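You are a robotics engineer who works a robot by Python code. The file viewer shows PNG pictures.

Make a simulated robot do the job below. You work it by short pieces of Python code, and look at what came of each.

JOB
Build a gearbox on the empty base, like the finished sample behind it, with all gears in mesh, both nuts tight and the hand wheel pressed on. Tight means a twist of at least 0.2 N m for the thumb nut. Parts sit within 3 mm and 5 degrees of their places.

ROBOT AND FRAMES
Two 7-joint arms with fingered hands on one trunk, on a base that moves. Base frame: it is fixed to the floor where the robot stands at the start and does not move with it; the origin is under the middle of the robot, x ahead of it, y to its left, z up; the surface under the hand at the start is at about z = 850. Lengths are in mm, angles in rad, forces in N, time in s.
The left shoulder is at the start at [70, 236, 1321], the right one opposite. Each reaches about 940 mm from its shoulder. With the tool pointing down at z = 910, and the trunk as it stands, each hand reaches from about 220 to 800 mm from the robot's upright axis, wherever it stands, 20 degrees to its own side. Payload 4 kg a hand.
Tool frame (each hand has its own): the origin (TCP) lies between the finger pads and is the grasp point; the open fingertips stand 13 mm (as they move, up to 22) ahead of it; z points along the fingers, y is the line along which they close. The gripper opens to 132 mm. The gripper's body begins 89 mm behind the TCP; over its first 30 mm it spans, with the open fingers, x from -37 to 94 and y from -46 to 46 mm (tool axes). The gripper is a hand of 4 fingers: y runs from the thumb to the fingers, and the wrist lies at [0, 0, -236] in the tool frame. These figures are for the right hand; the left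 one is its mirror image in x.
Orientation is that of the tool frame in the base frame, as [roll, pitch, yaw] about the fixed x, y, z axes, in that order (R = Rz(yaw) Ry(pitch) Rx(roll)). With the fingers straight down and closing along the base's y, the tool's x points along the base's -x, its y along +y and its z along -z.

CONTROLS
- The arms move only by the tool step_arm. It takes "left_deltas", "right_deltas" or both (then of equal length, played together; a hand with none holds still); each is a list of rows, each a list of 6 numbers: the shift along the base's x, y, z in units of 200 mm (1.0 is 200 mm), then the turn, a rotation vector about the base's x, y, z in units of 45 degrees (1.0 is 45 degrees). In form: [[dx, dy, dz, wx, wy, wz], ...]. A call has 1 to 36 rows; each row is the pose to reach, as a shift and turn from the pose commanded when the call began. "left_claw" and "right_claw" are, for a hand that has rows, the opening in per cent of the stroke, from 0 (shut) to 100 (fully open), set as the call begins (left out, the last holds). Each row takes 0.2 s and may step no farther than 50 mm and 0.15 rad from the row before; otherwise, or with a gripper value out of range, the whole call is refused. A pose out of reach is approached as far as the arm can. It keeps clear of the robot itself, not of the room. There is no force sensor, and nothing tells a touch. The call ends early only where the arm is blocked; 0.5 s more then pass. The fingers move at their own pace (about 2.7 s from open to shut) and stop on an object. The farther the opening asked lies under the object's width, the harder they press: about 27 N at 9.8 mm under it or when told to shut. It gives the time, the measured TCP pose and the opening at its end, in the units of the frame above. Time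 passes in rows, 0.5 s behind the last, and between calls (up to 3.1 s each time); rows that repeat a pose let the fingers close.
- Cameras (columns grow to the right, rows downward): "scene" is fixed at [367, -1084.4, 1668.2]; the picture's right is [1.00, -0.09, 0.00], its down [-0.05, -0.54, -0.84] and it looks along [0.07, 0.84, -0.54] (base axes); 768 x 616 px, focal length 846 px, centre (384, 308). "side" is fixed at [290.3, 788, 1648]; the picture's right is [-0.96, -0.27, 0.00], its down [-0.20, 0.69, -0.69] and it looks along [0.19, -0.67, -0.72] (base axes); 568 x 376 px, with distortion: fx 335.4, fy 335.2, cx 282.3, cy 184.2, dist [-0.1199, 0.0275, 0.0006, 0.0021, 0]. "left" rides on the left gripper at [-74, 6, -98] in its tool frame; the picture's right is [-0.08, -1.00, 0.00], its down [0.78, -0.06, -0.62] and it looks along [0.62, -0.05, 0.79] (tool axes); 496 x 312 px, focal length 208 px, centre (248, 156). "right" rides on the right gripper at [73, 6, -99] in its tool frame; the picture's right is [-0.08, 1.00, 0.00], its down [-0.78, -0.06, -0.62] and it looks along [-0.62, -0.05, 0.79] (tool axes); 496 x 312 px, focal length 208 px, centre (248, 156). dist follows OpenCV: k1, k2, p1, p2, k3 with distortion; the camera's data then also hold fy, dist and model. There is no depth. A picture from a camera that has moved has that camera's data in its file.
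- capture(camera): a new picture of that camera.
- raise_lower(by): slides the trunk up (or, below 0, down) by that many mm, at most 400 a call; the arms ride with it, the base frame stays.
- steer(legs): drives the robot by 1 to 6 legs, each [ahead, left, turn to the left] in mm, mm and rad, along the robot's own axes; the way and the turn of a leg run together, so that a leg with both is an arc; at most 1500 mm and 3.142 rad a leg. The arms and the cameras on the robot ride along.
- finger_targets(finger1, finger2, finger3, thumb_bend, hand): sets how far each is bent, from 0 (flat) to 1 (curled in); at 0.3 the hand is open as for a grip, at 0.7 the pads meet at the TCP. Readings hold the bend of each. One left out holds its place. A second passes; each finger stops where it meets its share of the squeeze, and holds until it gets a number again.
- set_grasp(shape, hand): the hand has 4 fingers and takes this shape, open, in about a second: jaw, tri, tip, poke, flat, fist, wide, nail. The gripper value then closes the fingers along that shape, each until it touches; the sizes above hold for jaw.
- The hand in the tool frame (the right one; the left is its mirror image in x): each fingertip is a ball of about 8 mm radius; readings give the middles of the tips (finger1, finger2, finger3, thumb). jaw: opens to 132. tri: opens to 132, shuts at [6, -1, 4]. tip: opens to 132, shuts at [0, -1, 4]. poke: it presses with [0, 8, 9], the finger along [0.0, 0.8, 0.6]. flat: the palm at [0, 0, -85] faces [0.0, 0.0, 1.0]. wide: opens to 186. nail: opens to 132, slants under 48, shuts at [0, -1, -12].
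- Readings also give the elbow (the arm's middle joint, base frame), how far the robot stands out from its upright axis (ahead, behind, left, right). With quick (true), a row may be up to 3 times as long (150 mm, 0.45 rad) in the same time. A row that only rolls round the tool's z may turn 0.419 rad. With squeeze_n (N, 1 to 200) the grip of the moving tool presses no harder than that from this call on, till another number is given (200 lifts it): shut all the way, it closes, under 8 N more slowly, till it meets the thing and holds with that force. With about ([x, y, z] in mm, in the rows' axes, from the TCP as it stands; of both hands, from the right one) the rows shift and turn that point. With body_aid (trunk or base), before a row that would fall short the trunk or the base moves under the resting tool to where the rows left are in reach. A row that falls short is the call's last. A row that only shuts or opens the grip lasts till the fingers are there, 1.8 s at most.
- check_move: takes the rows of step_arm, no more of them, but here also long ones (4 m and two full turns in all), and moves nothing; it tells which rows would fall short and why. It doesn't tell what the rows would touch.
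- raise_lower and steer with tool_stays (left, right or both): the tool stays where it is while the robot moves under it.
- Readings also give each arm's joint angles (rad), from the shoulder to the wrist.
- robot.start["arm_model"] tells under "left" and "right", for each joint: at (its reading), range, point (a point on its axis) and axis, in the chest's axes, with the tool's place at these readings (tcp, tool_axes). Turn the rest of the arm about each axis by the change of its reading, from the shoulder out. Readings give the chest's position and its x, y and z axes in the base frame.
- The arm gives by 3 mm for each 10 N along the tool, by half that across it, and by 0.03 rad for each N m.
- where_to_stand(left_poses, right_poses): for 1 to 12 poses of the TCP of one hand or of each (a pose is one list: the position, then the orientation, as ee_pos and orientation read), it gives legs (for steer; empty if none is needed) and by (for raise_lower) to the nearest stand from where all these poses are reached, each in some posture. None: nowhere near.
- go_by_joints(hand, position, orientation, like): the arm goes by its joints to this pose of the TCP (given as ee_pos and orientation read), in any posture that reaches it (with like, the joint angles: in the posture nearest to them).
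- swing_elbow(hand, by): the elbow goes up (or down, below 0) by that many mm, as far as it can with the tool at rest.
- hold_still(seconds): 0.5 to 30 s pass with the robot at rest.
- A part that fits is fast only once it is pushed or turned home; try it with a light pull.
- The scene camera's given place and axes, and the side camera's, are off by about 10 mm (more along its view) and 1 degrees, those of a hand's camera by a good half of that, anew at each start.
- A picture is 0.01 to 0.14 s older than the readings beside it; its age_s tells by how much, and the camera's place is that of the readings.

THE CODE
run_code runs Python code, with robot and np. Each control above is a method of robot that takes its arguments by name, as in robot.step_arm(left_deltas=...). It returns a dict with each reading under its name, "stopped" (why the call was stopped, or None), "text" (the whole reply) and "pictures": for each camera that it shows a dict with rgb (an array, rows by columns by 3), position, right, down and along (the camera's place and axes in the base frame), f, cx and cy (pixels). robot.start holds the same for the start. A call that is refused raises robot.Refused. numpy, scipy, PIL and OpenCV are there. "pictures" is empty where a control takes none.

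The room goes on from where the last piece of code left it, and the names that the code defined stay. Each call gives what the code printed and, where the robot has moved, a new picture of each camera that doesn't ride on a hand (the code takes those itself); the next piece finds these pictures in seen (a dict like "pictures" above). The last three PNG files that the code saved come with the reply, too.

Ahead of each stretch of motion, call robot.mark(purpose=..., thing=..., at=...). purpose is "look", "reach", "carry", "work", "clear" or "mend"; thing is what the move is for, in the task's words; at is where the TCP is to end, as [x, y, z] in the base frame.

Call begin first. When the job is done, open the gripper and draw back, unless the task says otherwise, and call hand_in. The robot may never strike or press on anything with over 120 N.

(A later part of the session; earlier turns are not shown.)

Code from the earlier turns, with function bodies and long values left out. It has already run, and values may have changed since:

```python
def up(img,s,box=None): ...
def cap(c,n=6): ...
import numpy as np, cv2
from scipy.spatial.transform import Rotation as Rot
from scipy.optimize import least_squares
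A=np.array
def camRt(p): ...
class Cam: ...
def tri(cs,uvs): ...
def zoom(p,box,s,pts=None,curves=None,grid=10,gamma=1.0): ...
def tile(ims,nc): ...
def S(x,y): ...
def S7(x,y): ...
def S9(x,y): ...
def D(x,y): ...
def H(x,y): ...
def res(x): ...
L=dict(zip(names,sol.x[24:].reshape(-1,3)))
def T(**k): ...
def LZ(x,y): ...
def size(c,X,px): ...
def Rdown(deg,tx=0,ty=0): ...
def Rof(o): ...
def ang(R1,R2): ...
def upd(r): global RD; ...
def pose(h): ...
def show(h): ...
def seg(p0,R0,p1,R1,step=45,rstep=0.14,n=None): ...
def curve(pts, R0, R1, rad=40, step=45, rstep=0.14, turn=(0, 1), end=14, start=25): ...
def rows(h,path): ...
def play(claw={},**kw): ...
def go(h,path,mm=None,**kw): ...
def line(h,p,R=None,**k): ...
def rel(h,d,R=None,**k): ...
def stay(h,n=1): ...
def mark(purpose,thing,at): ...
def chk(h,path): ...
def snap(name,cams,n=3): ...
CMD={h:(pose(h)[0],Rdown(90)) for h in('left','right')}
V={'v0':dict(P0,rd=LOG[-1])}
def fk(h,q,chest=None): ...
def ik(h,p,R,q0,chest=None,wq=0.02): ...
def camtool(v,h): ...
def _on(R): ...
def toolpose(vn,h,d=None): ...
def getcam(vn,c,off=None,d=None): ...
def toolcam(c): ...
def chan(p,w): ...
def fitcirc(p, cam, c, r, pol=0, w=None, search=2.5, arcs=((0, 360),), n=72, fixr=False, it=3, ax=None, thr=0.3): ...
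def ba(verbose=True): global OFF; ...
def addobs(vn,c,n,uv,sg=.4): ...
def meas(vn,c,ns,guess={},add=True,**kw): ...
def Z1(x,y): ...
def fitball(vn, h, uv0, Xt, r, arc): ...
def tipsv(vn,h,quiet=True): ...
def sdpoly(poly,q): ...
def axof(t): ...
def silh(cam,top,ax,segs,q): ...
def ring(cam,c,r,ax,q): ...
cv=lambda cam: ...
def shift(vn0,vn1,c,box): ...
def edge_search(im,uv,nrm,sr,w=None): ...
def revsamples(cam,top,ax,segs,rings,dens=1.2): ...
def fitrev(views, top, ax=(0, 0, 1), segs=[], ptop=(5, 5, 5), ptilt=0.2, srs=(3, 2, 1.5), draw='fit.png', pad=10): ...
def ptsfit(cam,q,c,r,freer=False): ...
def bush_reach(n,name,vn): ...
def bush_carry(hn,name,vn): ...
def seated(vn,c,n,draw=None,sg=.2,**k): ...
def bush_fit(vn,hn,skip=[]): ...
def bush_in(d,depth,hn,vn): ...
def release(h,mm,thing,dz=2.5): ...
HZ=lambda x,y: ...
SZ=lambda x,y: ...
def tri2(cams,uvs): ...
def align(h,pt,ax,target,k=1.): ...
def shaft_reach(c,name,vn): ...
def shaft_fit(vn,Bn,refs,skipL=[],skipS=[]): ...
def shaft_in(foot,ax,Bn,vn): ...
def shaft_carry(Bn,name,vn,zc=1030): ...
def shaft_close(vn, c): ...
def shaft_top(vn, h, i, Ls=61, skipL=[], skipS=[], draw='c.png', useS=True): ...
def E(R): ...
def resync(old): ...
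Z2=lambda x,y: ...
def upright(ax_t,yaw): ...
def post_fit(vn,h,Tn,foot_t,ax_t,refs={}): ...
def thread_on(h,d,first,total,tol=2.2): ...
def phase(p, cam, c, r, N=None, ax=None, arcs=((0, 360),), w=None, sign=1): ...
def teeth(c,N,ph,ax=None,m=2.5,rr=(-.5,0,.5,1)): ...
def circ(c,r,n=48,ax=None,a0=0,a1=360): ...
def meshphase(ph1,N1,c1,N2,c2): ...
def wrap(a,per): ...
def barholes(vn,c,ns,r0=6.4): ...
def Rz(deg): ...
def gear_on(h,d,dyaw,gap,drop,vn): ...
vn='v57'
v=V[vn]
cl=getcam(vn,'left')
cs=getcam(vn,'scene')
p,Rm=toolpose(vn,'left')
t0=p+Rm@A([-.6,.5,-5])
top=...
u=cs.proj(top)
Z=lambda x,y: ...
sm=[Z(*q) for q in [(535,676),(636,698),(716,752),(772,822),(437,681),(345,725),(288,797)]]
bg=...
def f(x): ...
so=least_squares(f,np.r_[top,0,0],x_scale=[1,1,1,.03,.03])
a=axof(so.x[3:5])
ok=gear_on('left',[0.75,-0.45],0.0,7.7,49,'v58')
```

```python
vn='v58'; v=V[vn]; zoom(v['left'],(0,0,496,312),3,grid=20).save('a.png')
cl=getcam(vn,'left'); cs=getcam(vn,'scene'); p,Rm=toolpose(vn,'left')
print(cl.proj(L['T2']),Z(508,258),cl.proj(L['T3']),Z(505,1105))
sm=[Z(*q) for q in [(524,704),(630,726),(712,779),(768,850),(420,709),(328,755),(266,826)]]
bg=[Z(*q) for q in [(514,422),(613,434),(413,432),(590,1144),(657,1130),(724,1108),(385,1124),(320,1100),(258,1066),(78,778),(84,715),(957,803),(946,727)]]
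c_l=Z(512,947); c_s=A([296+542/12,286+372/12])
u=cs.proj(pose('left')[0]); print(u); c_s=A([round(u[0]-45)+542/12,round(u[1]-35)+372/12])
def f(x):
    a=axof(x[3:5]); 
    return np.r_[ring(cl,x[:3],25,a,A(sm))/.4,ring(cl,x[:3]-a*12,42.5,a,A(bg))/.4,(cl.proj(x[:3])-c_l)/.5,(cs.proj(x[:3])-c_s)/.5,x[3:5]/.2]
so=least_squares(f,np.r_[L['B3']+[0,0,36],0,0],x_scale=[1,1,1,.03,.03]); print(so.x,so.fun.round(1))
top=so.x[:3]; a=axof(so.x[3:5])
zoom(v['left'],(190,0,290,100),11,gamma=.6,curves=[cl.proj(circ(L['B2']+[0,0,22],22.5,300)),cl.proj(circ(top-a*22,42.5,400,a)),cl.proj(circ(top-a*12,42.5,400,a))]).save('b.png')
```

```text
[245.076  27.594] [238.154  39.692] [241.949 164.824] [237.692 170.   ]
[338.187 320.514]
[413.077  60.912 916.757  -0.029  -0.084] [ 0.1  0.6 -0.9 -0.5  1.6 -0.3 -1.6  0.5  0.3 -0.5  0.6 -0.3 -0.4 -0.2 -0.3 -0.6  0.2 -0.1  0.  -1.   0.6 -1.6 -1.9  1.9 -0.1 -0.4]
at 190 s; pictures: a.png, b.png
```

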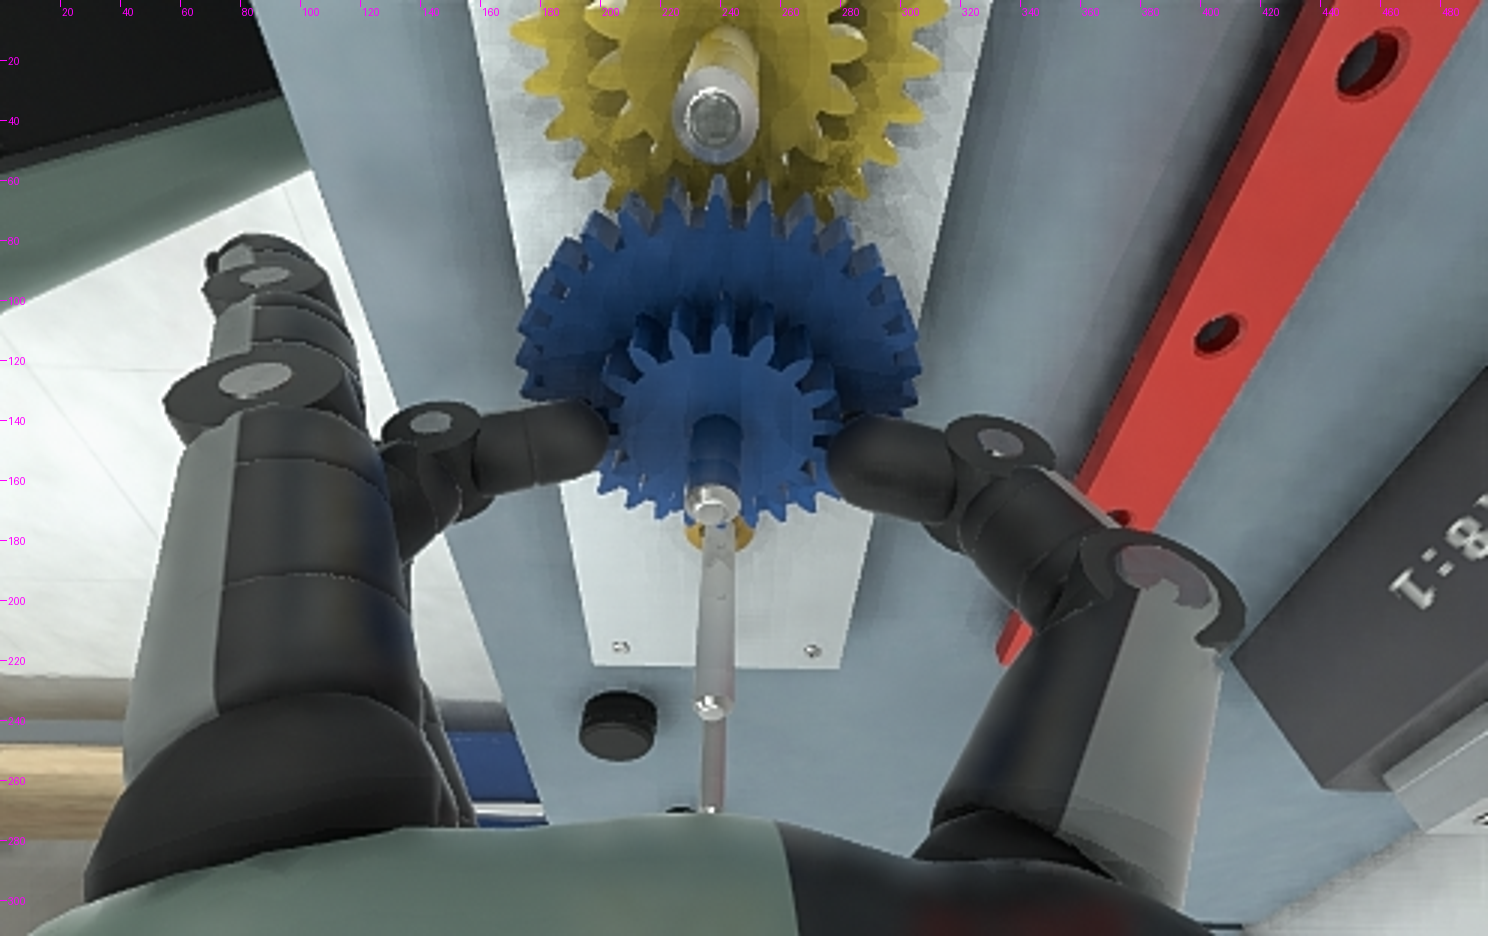

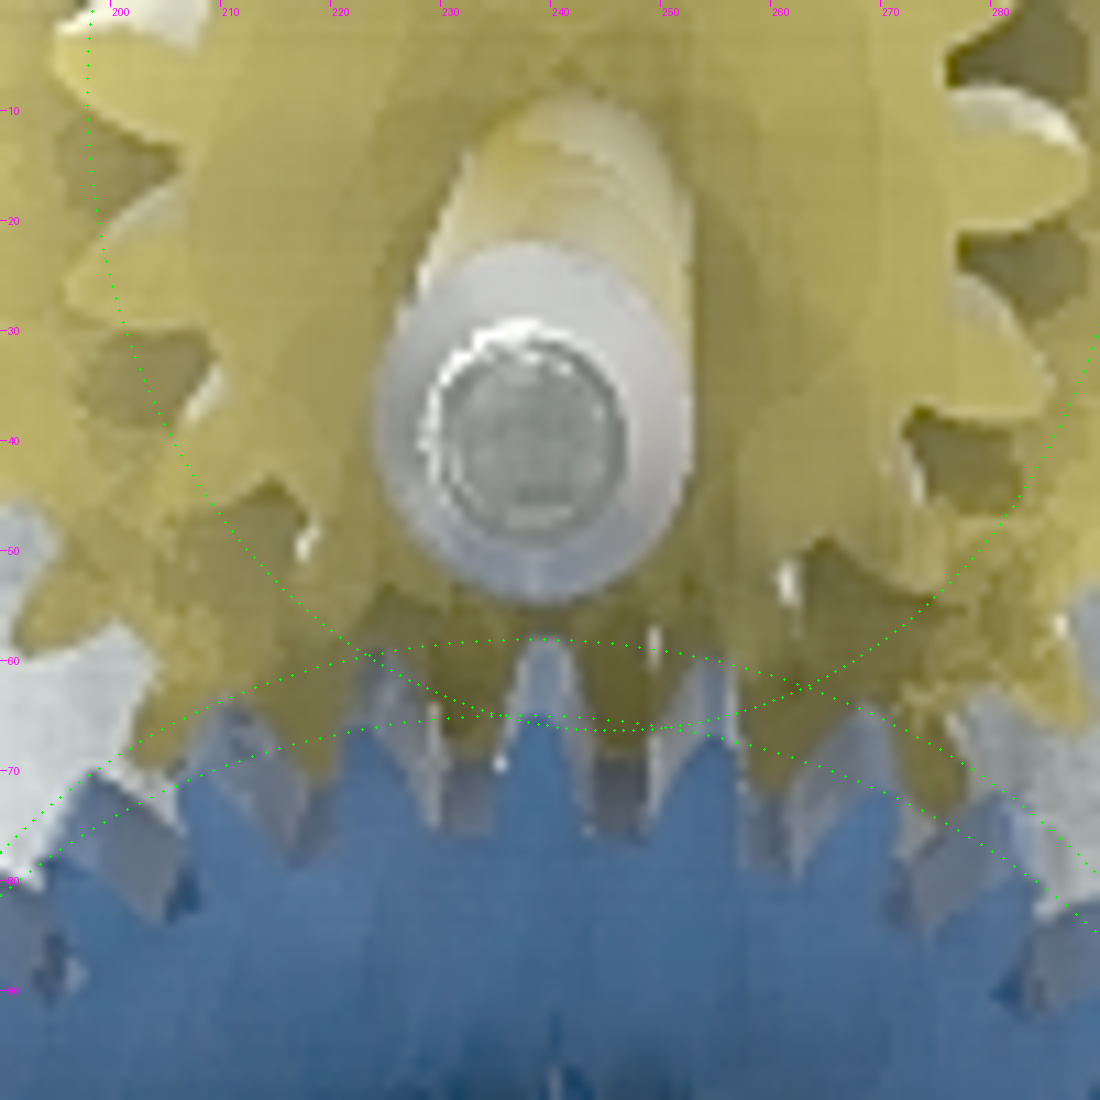

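```python
print(cl.proj(L['cNR']),H(594,665),cl.proj(L['cFR']),H(840,668),cl.proj(L['T4']),H(709,710))
mark('mend','blue gear',[415.9,63.1,919.5])
p0,R0=CMD['left']
go('left',[(A([p0[0],p0[1],z]),R0) for z in (912,917,919.5)])
v=snap('v59',['left','scene'],4)
zoom(v['left'],(0,0,496,312),3,grid=20).save('a.png'); zoom(v['left'],(190,0,290,100),11,gamma=.6).save('b.png')
```

```text
[198.591 221.317] (198.0, 221.66666666666666) [280.68  222.797] (280.0, 222.66666666666666) [239.749 236.543] (236.33333333333334, 236.66666666666666)
t 191.2 left [417.1  63.9 920.5] cmd [415.9   63.06 919.5 ] err [1.2 0.8 1. ] rot err [ 0.001 -0.001  0.004] gap 39.6 stop None
   tips [[-22.3, 82.9, 2.3], [0.2, 30.5, -10.1], [23.1, 77.6, 3.9], [0.3, -28.2, -12.0]] bend [0.19, 0.6, 0.26, 0.45] q [1.726, -0.264, -1.955, 1.955, -1.126, -0.017, 0.401]
at 191 s; pictures: scene, side, a.png, b.png
```

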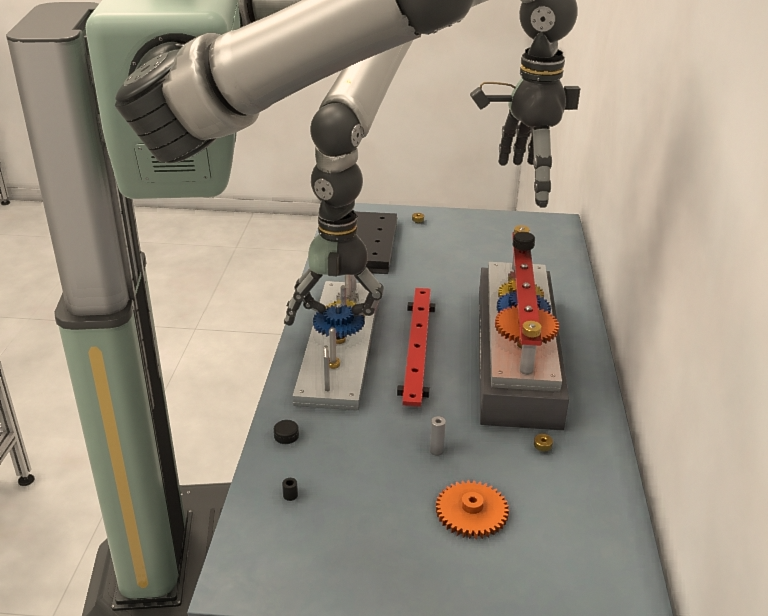

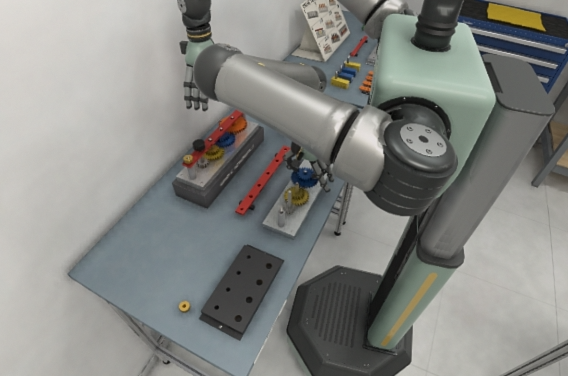

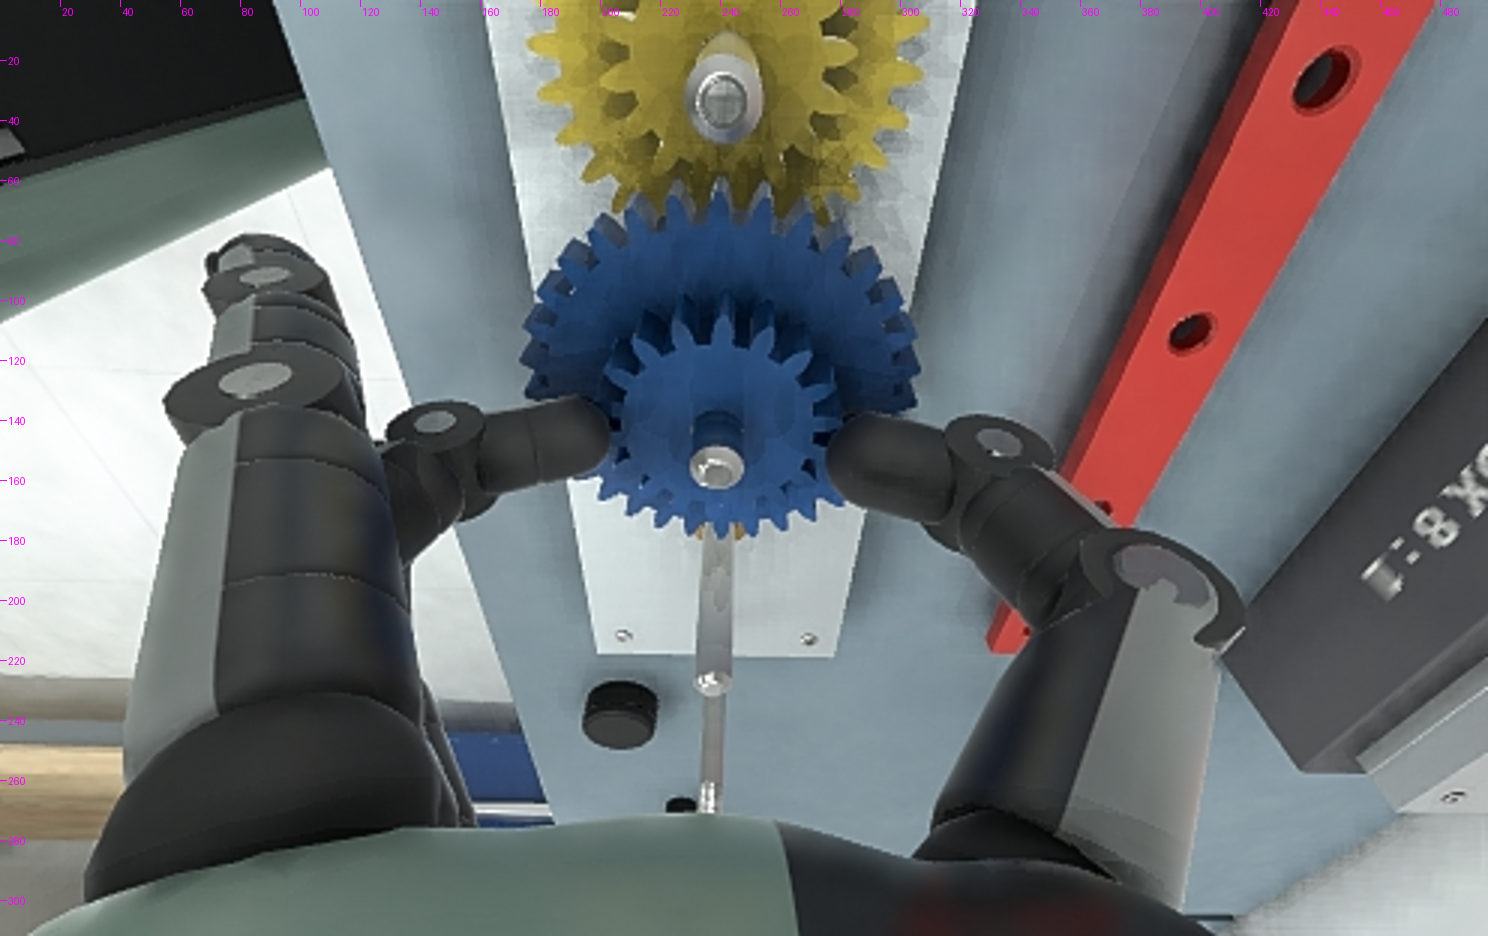

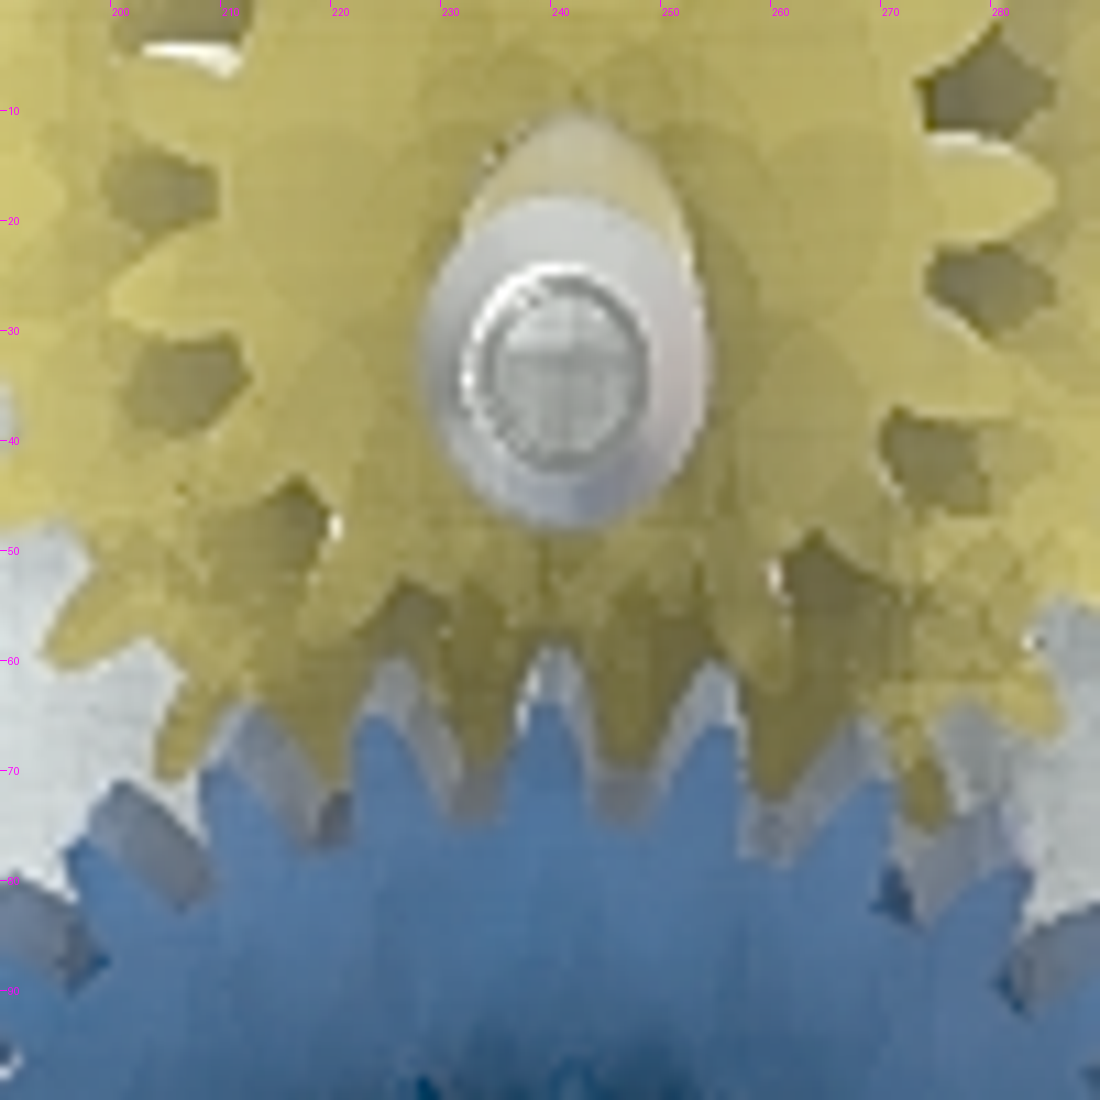

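```python
vn='v59'; v=V[vn]
for n,uv in dict(cNR=H(597,653),cFR=H(836,657)).items(): addobs(vn,'left',n,uv,.5)
barholes(vn,'left',['r2','r3']); sd=ba()
cl=getcam(vn,'left'); cs=getcam(vn,'scene'); p,Rm=toolpose(vn,'left')
Y=lambda x,y:A([190+x/11,y/11])
print('T2',cl.onz(Y(566,373),939)-L['T2'],'T3',cl.onz(H(718,473),939)-L['T3'],'T4',cl.onz(H(711,685),939)-L['T4'])
def outline(c,N,ph,ax=None,m=2.5,bl=0.25,n=7,pa=20):
    rp=m*N/2; rb=rp*np.cos(np.radians(pa)); ra=rp+m; rf=rp-1.25*m
    inv=lambda r:(lambda a:np.tan(a)-a)(np.arccos(np.minimum(rb/r,1)))
    rr=np.linspace(rf,ra,n); ha=(np.pi*m/2-bl)/2/rp+inv(rp)-inv(rr)
    P=[]
    for k in range(N):
        a0=np.radians(ph)+2*np.pi*k/N
        for s in(-1,1): P+= [[r*np.cos(a0+s*h_),r*np.sin(a0+s*h_),0] for r,h_ in zip(rr,ha)]
    P=A(P)
    if ax is not None:
        v_=np.cross([0,0,1],ax); sn=np.linalg.norm(v_)
        if sn>1e-9: P=P@Rot.from_rotvec(v_/sn*np.arctan2(sn,ax[2])).as_matrix().T
    return P+c
cy=L['B2']+[0,0,22]
for arcs in [((0,360),),((150,210),),((-30,30),),((210,330),)]: print(arcs,phase(v['left'],cl,cy,19.5,16,arcs=arcs))
top=p+Rm@A([-.4,1.4,-4]); print(top)
zoom(v['left'],(165,0,315,190),7,gamma=.6,curves=[cl.proj(outline(cy,16,20.65)),cl.proj(outline(top-[0,0,12],32,2.15)),cl.proj(outline(top,18,17.8))]).save('a.png')
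```

```text
r2 [442.2  27.4] 6.52 0.12 [ 0.99 -0.26  0.  ]
r3 [397.6 111.7] 6.54 0.11 [ 0.91 -0.51  0.  ]
scene [ 4.45 -1.4  -5.99] [-0.001  0.013 -0.004] sd [2.1 1.5 2.1]
side [-2.75 -1.93  9.74] [-0.006  0.01   0.005] sd [2.3 2.7 1.7]
left [ 4.1   7.16 -6.47] [-0.004 -0.     0.009] sd [0.4 0.4 0.5]
right [2.81 5.86 7.68] [-0.003  0.006  0.002] sd [0.5 0.5 0.6]
('v59', 'left') rms 0.1 bad [] d [-0.48  0.14 -0.42] [ 0.1  0.2 -0.1]
T2 [0.121 0.172 0.05 ] T3 [ 0.048  1.064 -0.012] T4 [-0.764  0.856  0.093]
((0, 360),) (16, np.float64(19.707951823653836), np.float64(22.57117375196266))
((150, 210),) (16, np.float64(18.377095161287507), np.float64(38.55595037423131))
((-30, 30),) (16, np.float64(21.520026302705254), np.float64(51.50828980518349))
((210, 330),) (16, np.float64(17.59387653456882), np.float64(4.3516031708179135))
[415.333  64.725 924.081]
at 191 s; pictures: a.png
```

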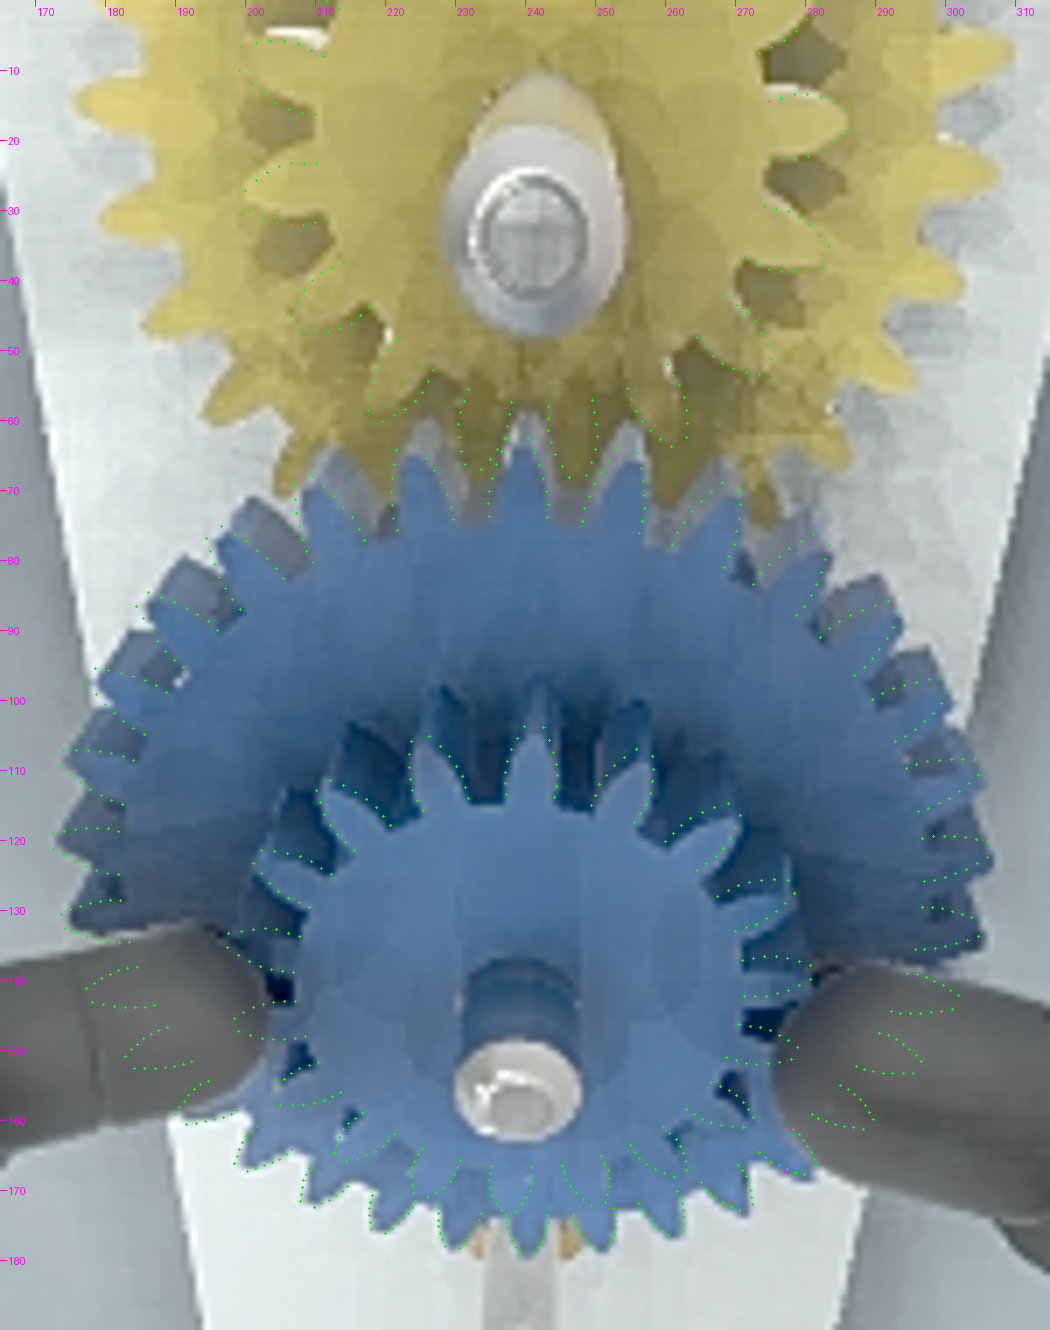

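```python
p0,R0=CMD['left']; R1=Rz(.35)@R0; q=p0+[-.1,-1.7,0]
mark('carry','blue gear',[q[0],q[1],907])
go('left',[(A([q[0],q[1],z]),Rz(w)@R1) for z,w in ((919.5,0),(917.5,0),(916,.7),(914.5,-.7),(913,0),(911.5,0))])
v=snap('v60',['left','scene'],3); zoom(v['left'],(165,0,315,190),7,gamma=.6).save('a.png')
```

```text
t 192.8 left [415.4  62.2 911.1] cmd [415.8   61.36 911.5 ] err [-0.4  0.8 -0.4] rot err [ 0.005  0.003 -0.001] gap 39.6 stop None
   tips [[-22.3, 82.9, 2.3], [0.2, 30.5, -10.1], [23.1, 77.6, 3.9], [0.3, -28.2, -12.0]] bend [0.19, 0.6, 0.26, 0.45] q [1.709, -0.276, -1.972, 1.934, -1.117, -0.024, 0.391]
at 193 s; pictures: scene, side, a.png
```

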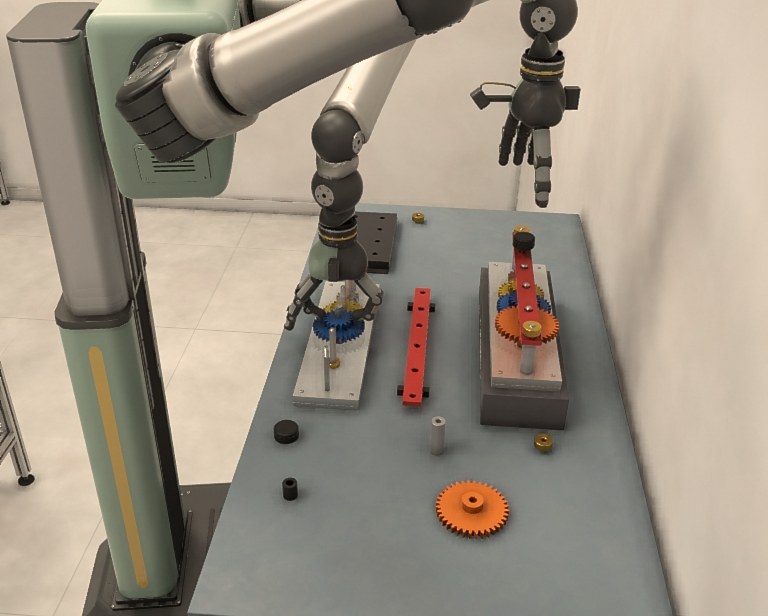

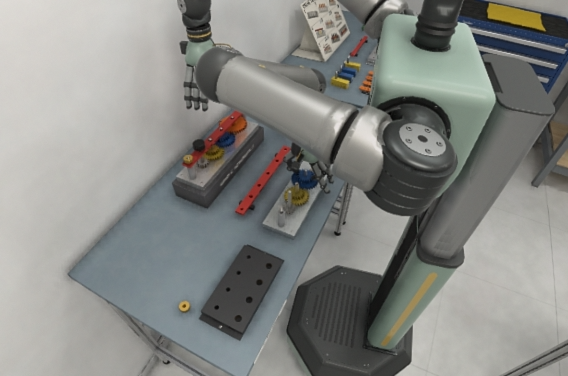

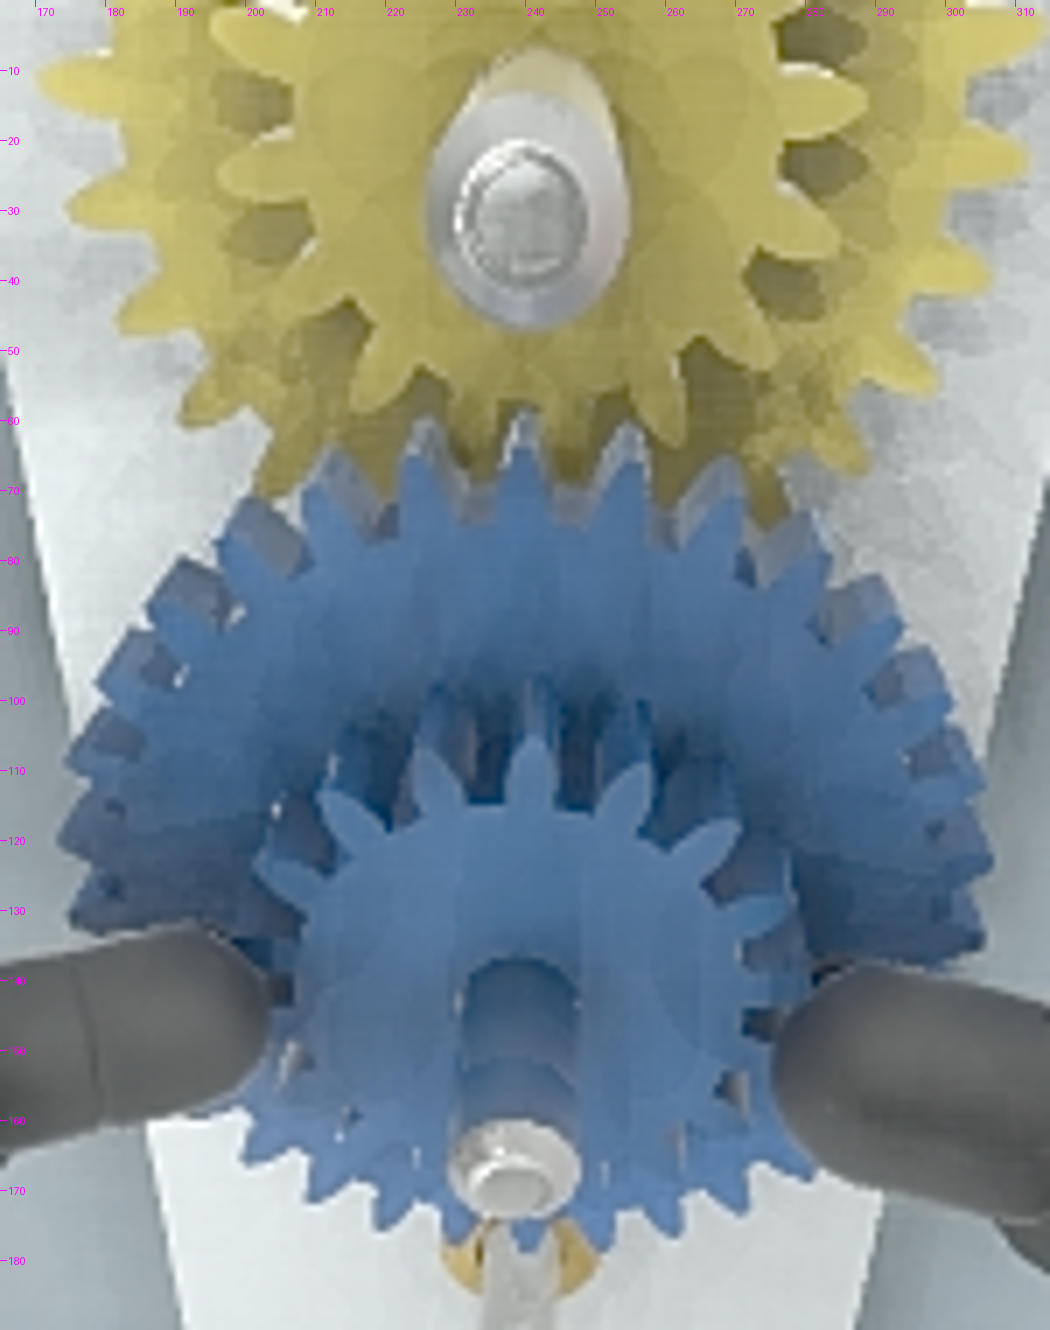

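```python
p0,R0=CMD['left']
go('left',[(A([p0[0],p0[1]+.7,z]),R0) for z in (909,907.2,906.2)])
v=snap('v61',['left','scene'],3); zoom(v['left'],(165,0,315,190),6,gamma=.6).save('a.png')
for h in('left','right'): print(h,robot.start['arm_model'][h])
print({k:RD[k] for k in RD if k not in('pictures','text') and not k.startswith(('left','right'))})
```

```text
t 193.6 left [416.8  62.  906.4] cmd [415.8   62.06 906.2 ] err [ 1.  -0.1  0.2] rot err [ 0.005  0.003 -0.001] gap 39.6 stop None
   tips [[-22.3, 82.9, 2.3], [0.2, 30.5, -10.1], [23.1, 77.6, 3.9], [0.3, -28.2, -12.0]] bend [0.19, 0.6, 0.26, 0.45] q [1.7, -0.278, -1.981, 1.927, -1.114, -0.033, 0.386]
left {'at': [-0.33266, 2.55534, 0.18675, 1.76662, -0.99239, 0.81472, -2.41449], 'range': [[-1.15192, 2.96706], [-0.40143, 2.56563], [-2.56563, 2.56563], [0.03491, 2.51327], [-1.46608, 1.46608], [-2.00713, 2.00713], [-3.00197, 3.00197]], 'point': [[65.3, 161.1, 0.7], [65.3, 234.3, 0.7], [93.3, 291.9, 82.9], [189.0, 421.4, 267.8], [453.2, 364.9, 187.2], [491.5, 407.6, 133.6], [491.8, 407.7, 78.6]], 'axis': [[0.0, -1.0, -0.0009], [0.9463, 0.0003, -0.3232], [-0.2692, -0.5525, -0.7888], [0.0, 0.8191, -0.5737], [-0.4514, -0.5119, -0.7309], [-0.7472, 0.6646, -0.0041], [-0.0063, -0.001, 1.0]], 'slides': [False, False, False, False, False, False, False], 'tcp': [493.0, 407.9, -102.7], 'tool_axes': [[-1.0, -0.0001, -0.0063], [-0.0001, 1.0, 0.001], [0.0063, 0.001, -1.0]]}
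right {'at': [2.09649, 0.36774, -1.90398, 1.53589, -1.46102, 0.48922, 1.11317], 'range': [[-1.15192, 2.96706], [-0.40143, 2.56563], [-2.56563, 2.56563], [0.03491, 2.51327], [-1.46608, 1.46608], [-2.00713, 2.00713], [-3.00197, 3.00197]], 'point': [[65.3, -163.4, 0.4], [65.3, -236.7, 0.3], [149.2, -274.2, 49.4], [359.5, -334.0, 160.4], [520.4, -102.8, 149.1], [553.9, -119.1, 80.0], [554.2, -119.1, 25.0]], 'axis': [[0.0, -1.0, -0.0009], [0.5049, 0.0008, -0.8631], [0.8054, -0.3599, 0.4709], [-0.3757, 0.3044, 0.8753], [0.789, -0.3904, 0.4744], [0.442, 0.897, 0.0031], [0.0059, 0.0005, -1.0]], 'slides': [False, False, False, False, False, False, False], 'tcp': [555.3, -119.0, -156.3], 'tool_axes': [[-1.0, 0.0002, -0.0059], [0.0002, 1.0, 0.0005], [0.0059, 0.0005, -1.0]]}
{'stopped': None, 'time': 193.6, 'trunk travel left (down, up)': [-799.0, 141.0], 'robot x, y, heading': [141.0, 171.3, -0.001], 'stands out': [616.0, 288.0, 305.0, 411.0], 'chest position': [144.8, 168.9, 1319.7], 'chest axes': [[1.0, 0.0001, -0.0036], [-0.0001, 1.0, 0.001], [0.0036, -0.001, 1.0]]}
at 194 s; pictures: scene, side, a.png
```

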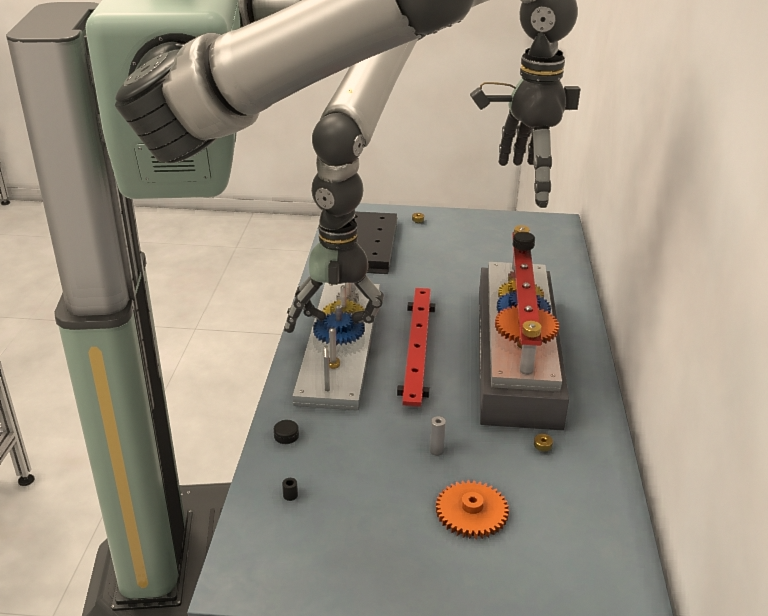

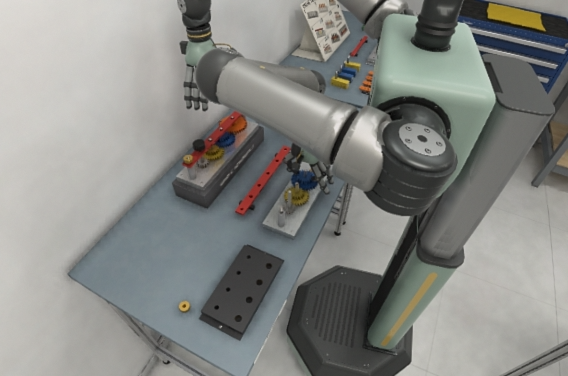

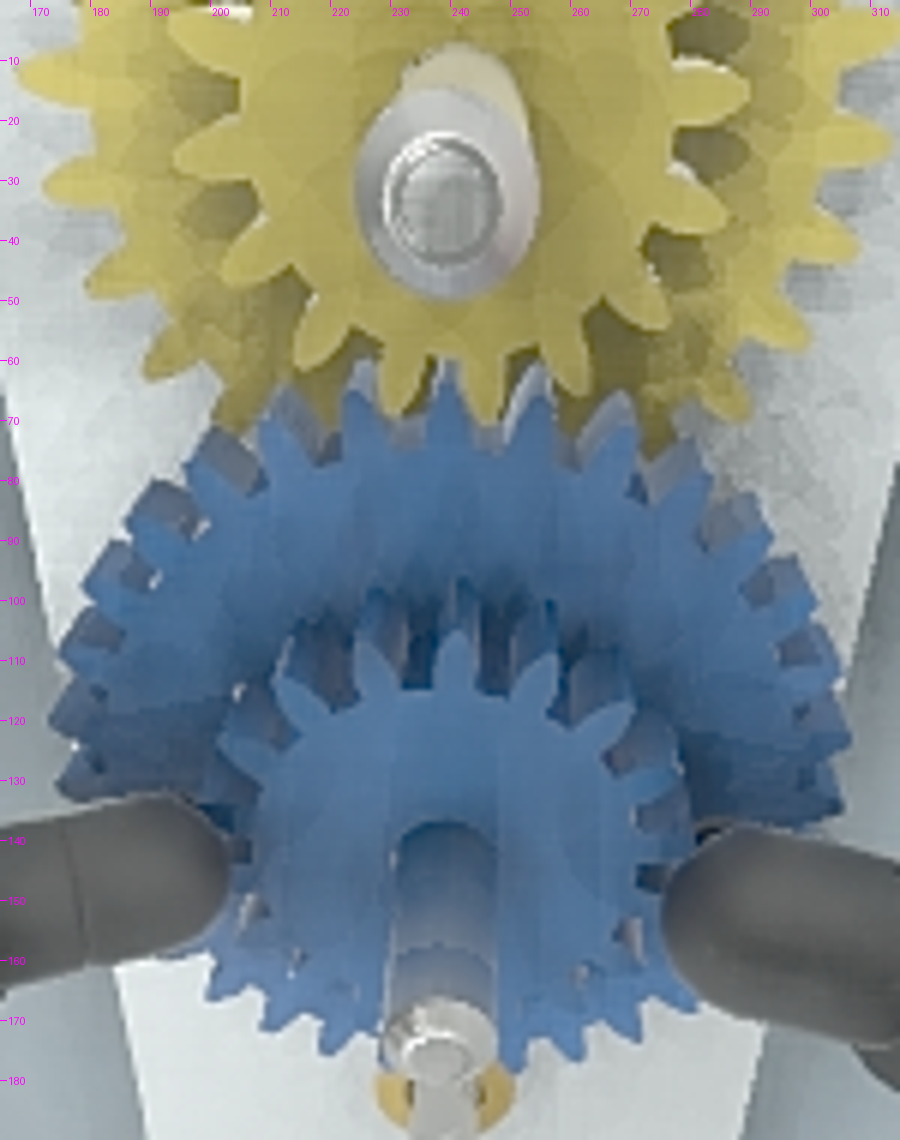

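```python
cl=getcam('v61','left'); t3=cl.onz(A([165+438/6,1053/6]),939); print('T3',t3)
print([ (z,cl.onz(A([238.9,143.2]),z).round(1)) for z in (909,910,911,912)])
release('left',60,'blue gear',3.5)
p0,R0=CMD['left']
tgt=A([585,500,1060.]); path=curve([p0,[p0[0],p0[1],1045],tgt],R0,R0,rad=50,start=14,end=25)
print(chk('left',path)); show('left')
v=snap('v62',['left','scene'],3); zoom(v['left'],(165,0,315,190),6,gamma=.6).save('a.png')
```

```text
T3 [415.744  62.571 939.   ]
[(909, array([415. ,  61.4, 909. ])), (910, array([415.2,  62.1, 910. ])), (911, array([415.3,  62.8, 911. ])), (912, array([415.5,  63.4, 912. ]))]
every row is in reach
left fingertips at the last pose, as now bent (base frame): [[505.0, 541.0, 1060.0], [554.0, 507.0, 1069.0], [500.0, 495.0, 1058.0], [616.0, 494.0, 1072.0]]
t 194.2 left [416.1  62.1 910.6] cmd [415.8   62.06 909.7 ] err [0.3 0.  0.9] rot err [ 0.005  0.003 -0.001] gap 44.9 stop None
   tips [[-22.3, 82.9, 2.3], [0.1, 29.4, -9.0], [23.1, 77.6, 3.9], [-0.8, -30.0, -12.1]] bend [0.2, 0.6, 0.26, 0.44] q [1.705, -0.274, -1.974, 1.932, -1.117, -0.028, 0.387]
at 195 s; pictures: scene, side, a.png
```

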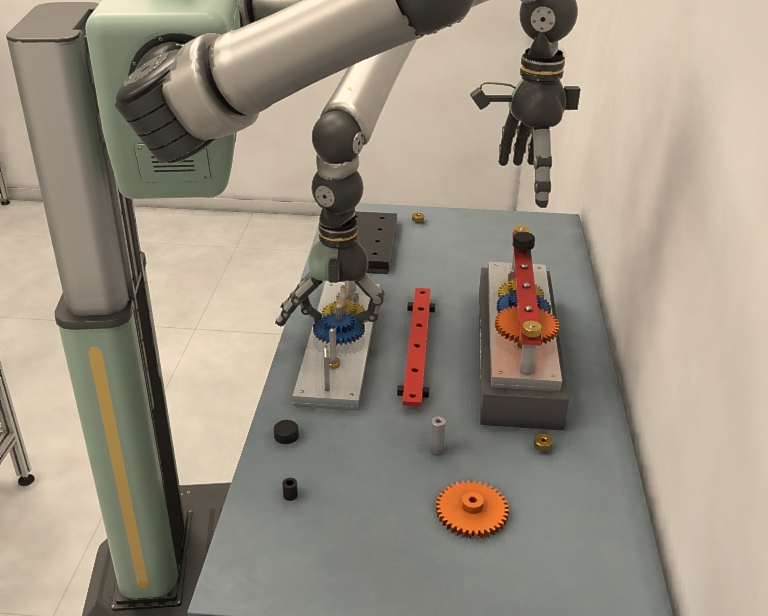

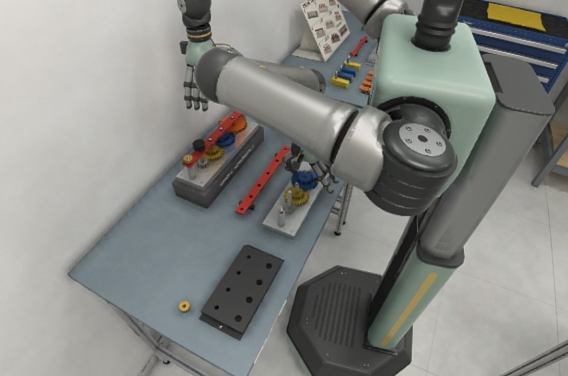

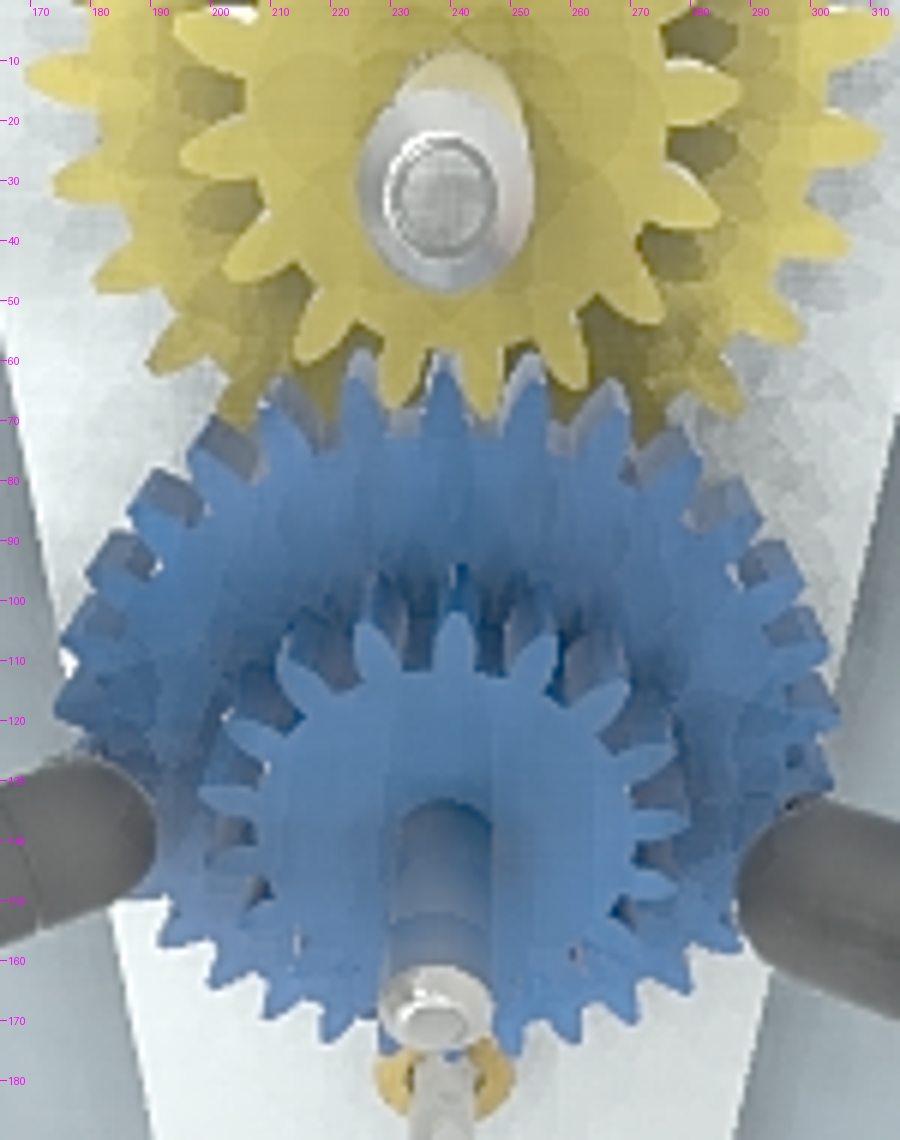

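```python
cl=getcam('v62','left'); c=cl.onz(A([238.9,140.2]),911.7); print(c)
print('blue small',phase(V['v62']['left'],cl,c,22.5,18,arcs=((-20,180),)))
mark('clear','blue gear',tgt); go('left',path)
old={h:pose(h) for h in('left','right')}
mark('reach','long spacer',old['right'][0]+[-116,-161,0])
r=robot.steer(legs=[[-116,-161,0]]); upd(r); print(r['stopped'],r['robot x, y, heading']); resync(old); show('left'); show('right')
v=snap('v63',['scene','side','left','right'],4)
tile([zoom(v['left'],(0,0,496,312),1.5,grid=50),zoom(v['right'],(0,0,496,312),1.5,grid=50)],2).save('a.png')
zoom(v['scene'],(260,270,600,560),4,grid=20,gamma=.8).save('b.png')
```

```text
[414.485  62.702 911.7  ]
blue small (18, np.float64(17.577269027575234), np.float64(29.70791522114677))
t 198.6 left [ 587.4  501.3 1060.6] cmd [ 585.  500. 1060.] err [2.4 1.3 0.6] rot err [ 0.003  0.003 -0.001] gap 60.2 stop None
   tips [[-23.3, 97.8, -8.0], [0.0, 38.2, -2.8], [22.5, 102.1, -11.6], [-0.1, -40.1, -4.2]] bend [0.05, 0.53, 0.02, 0.42] q [2.194, 1.049, -2.171, 2.098, -1.386, 0.23, -0.806]
None [23.4, 4.3, -0.004]
t 200.8 left [ 469.2  340.5 1061.1] cmd [ 466.8  339.2 1060.5] err [2.4 1.3 0.6] rot err [ 0.004  0.001 -0.001] gap 60.2 stop None
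   tips [[-23.3, 97.8, -8.0], [0.0, 38.2, -2.8], [22.5, 102.1, -11.6], [-0.1, -40.1, -4.2]] bend [0.05, 0.53, 0.02, 0.42] q [2.194, 1.047, -2.171, 2.096, -1.384, 0.23, -0.806]
t 200.8 right [ 586.3 -107.9 1160.5] cmd [ 587.5 -107.7 1161.6] err [-1.2 -0.2 -1.1] rot err [-0.003  0.001 -0.001] gap 131.9 stop None
   tips [[23.0, 74.4, 5.4], [0.3, 73.7, 4.5], [-23.1, 72.9, 5.0], [0.7, -75.3, 4.9]] bend [0.3, 0.3, 0.3, 0.3] q [2.103, 0.363, -1.913, 1.532, -1.457, 0.497, 1.112]
at 201 s; pictures: scene, side, a.png, b.png
```

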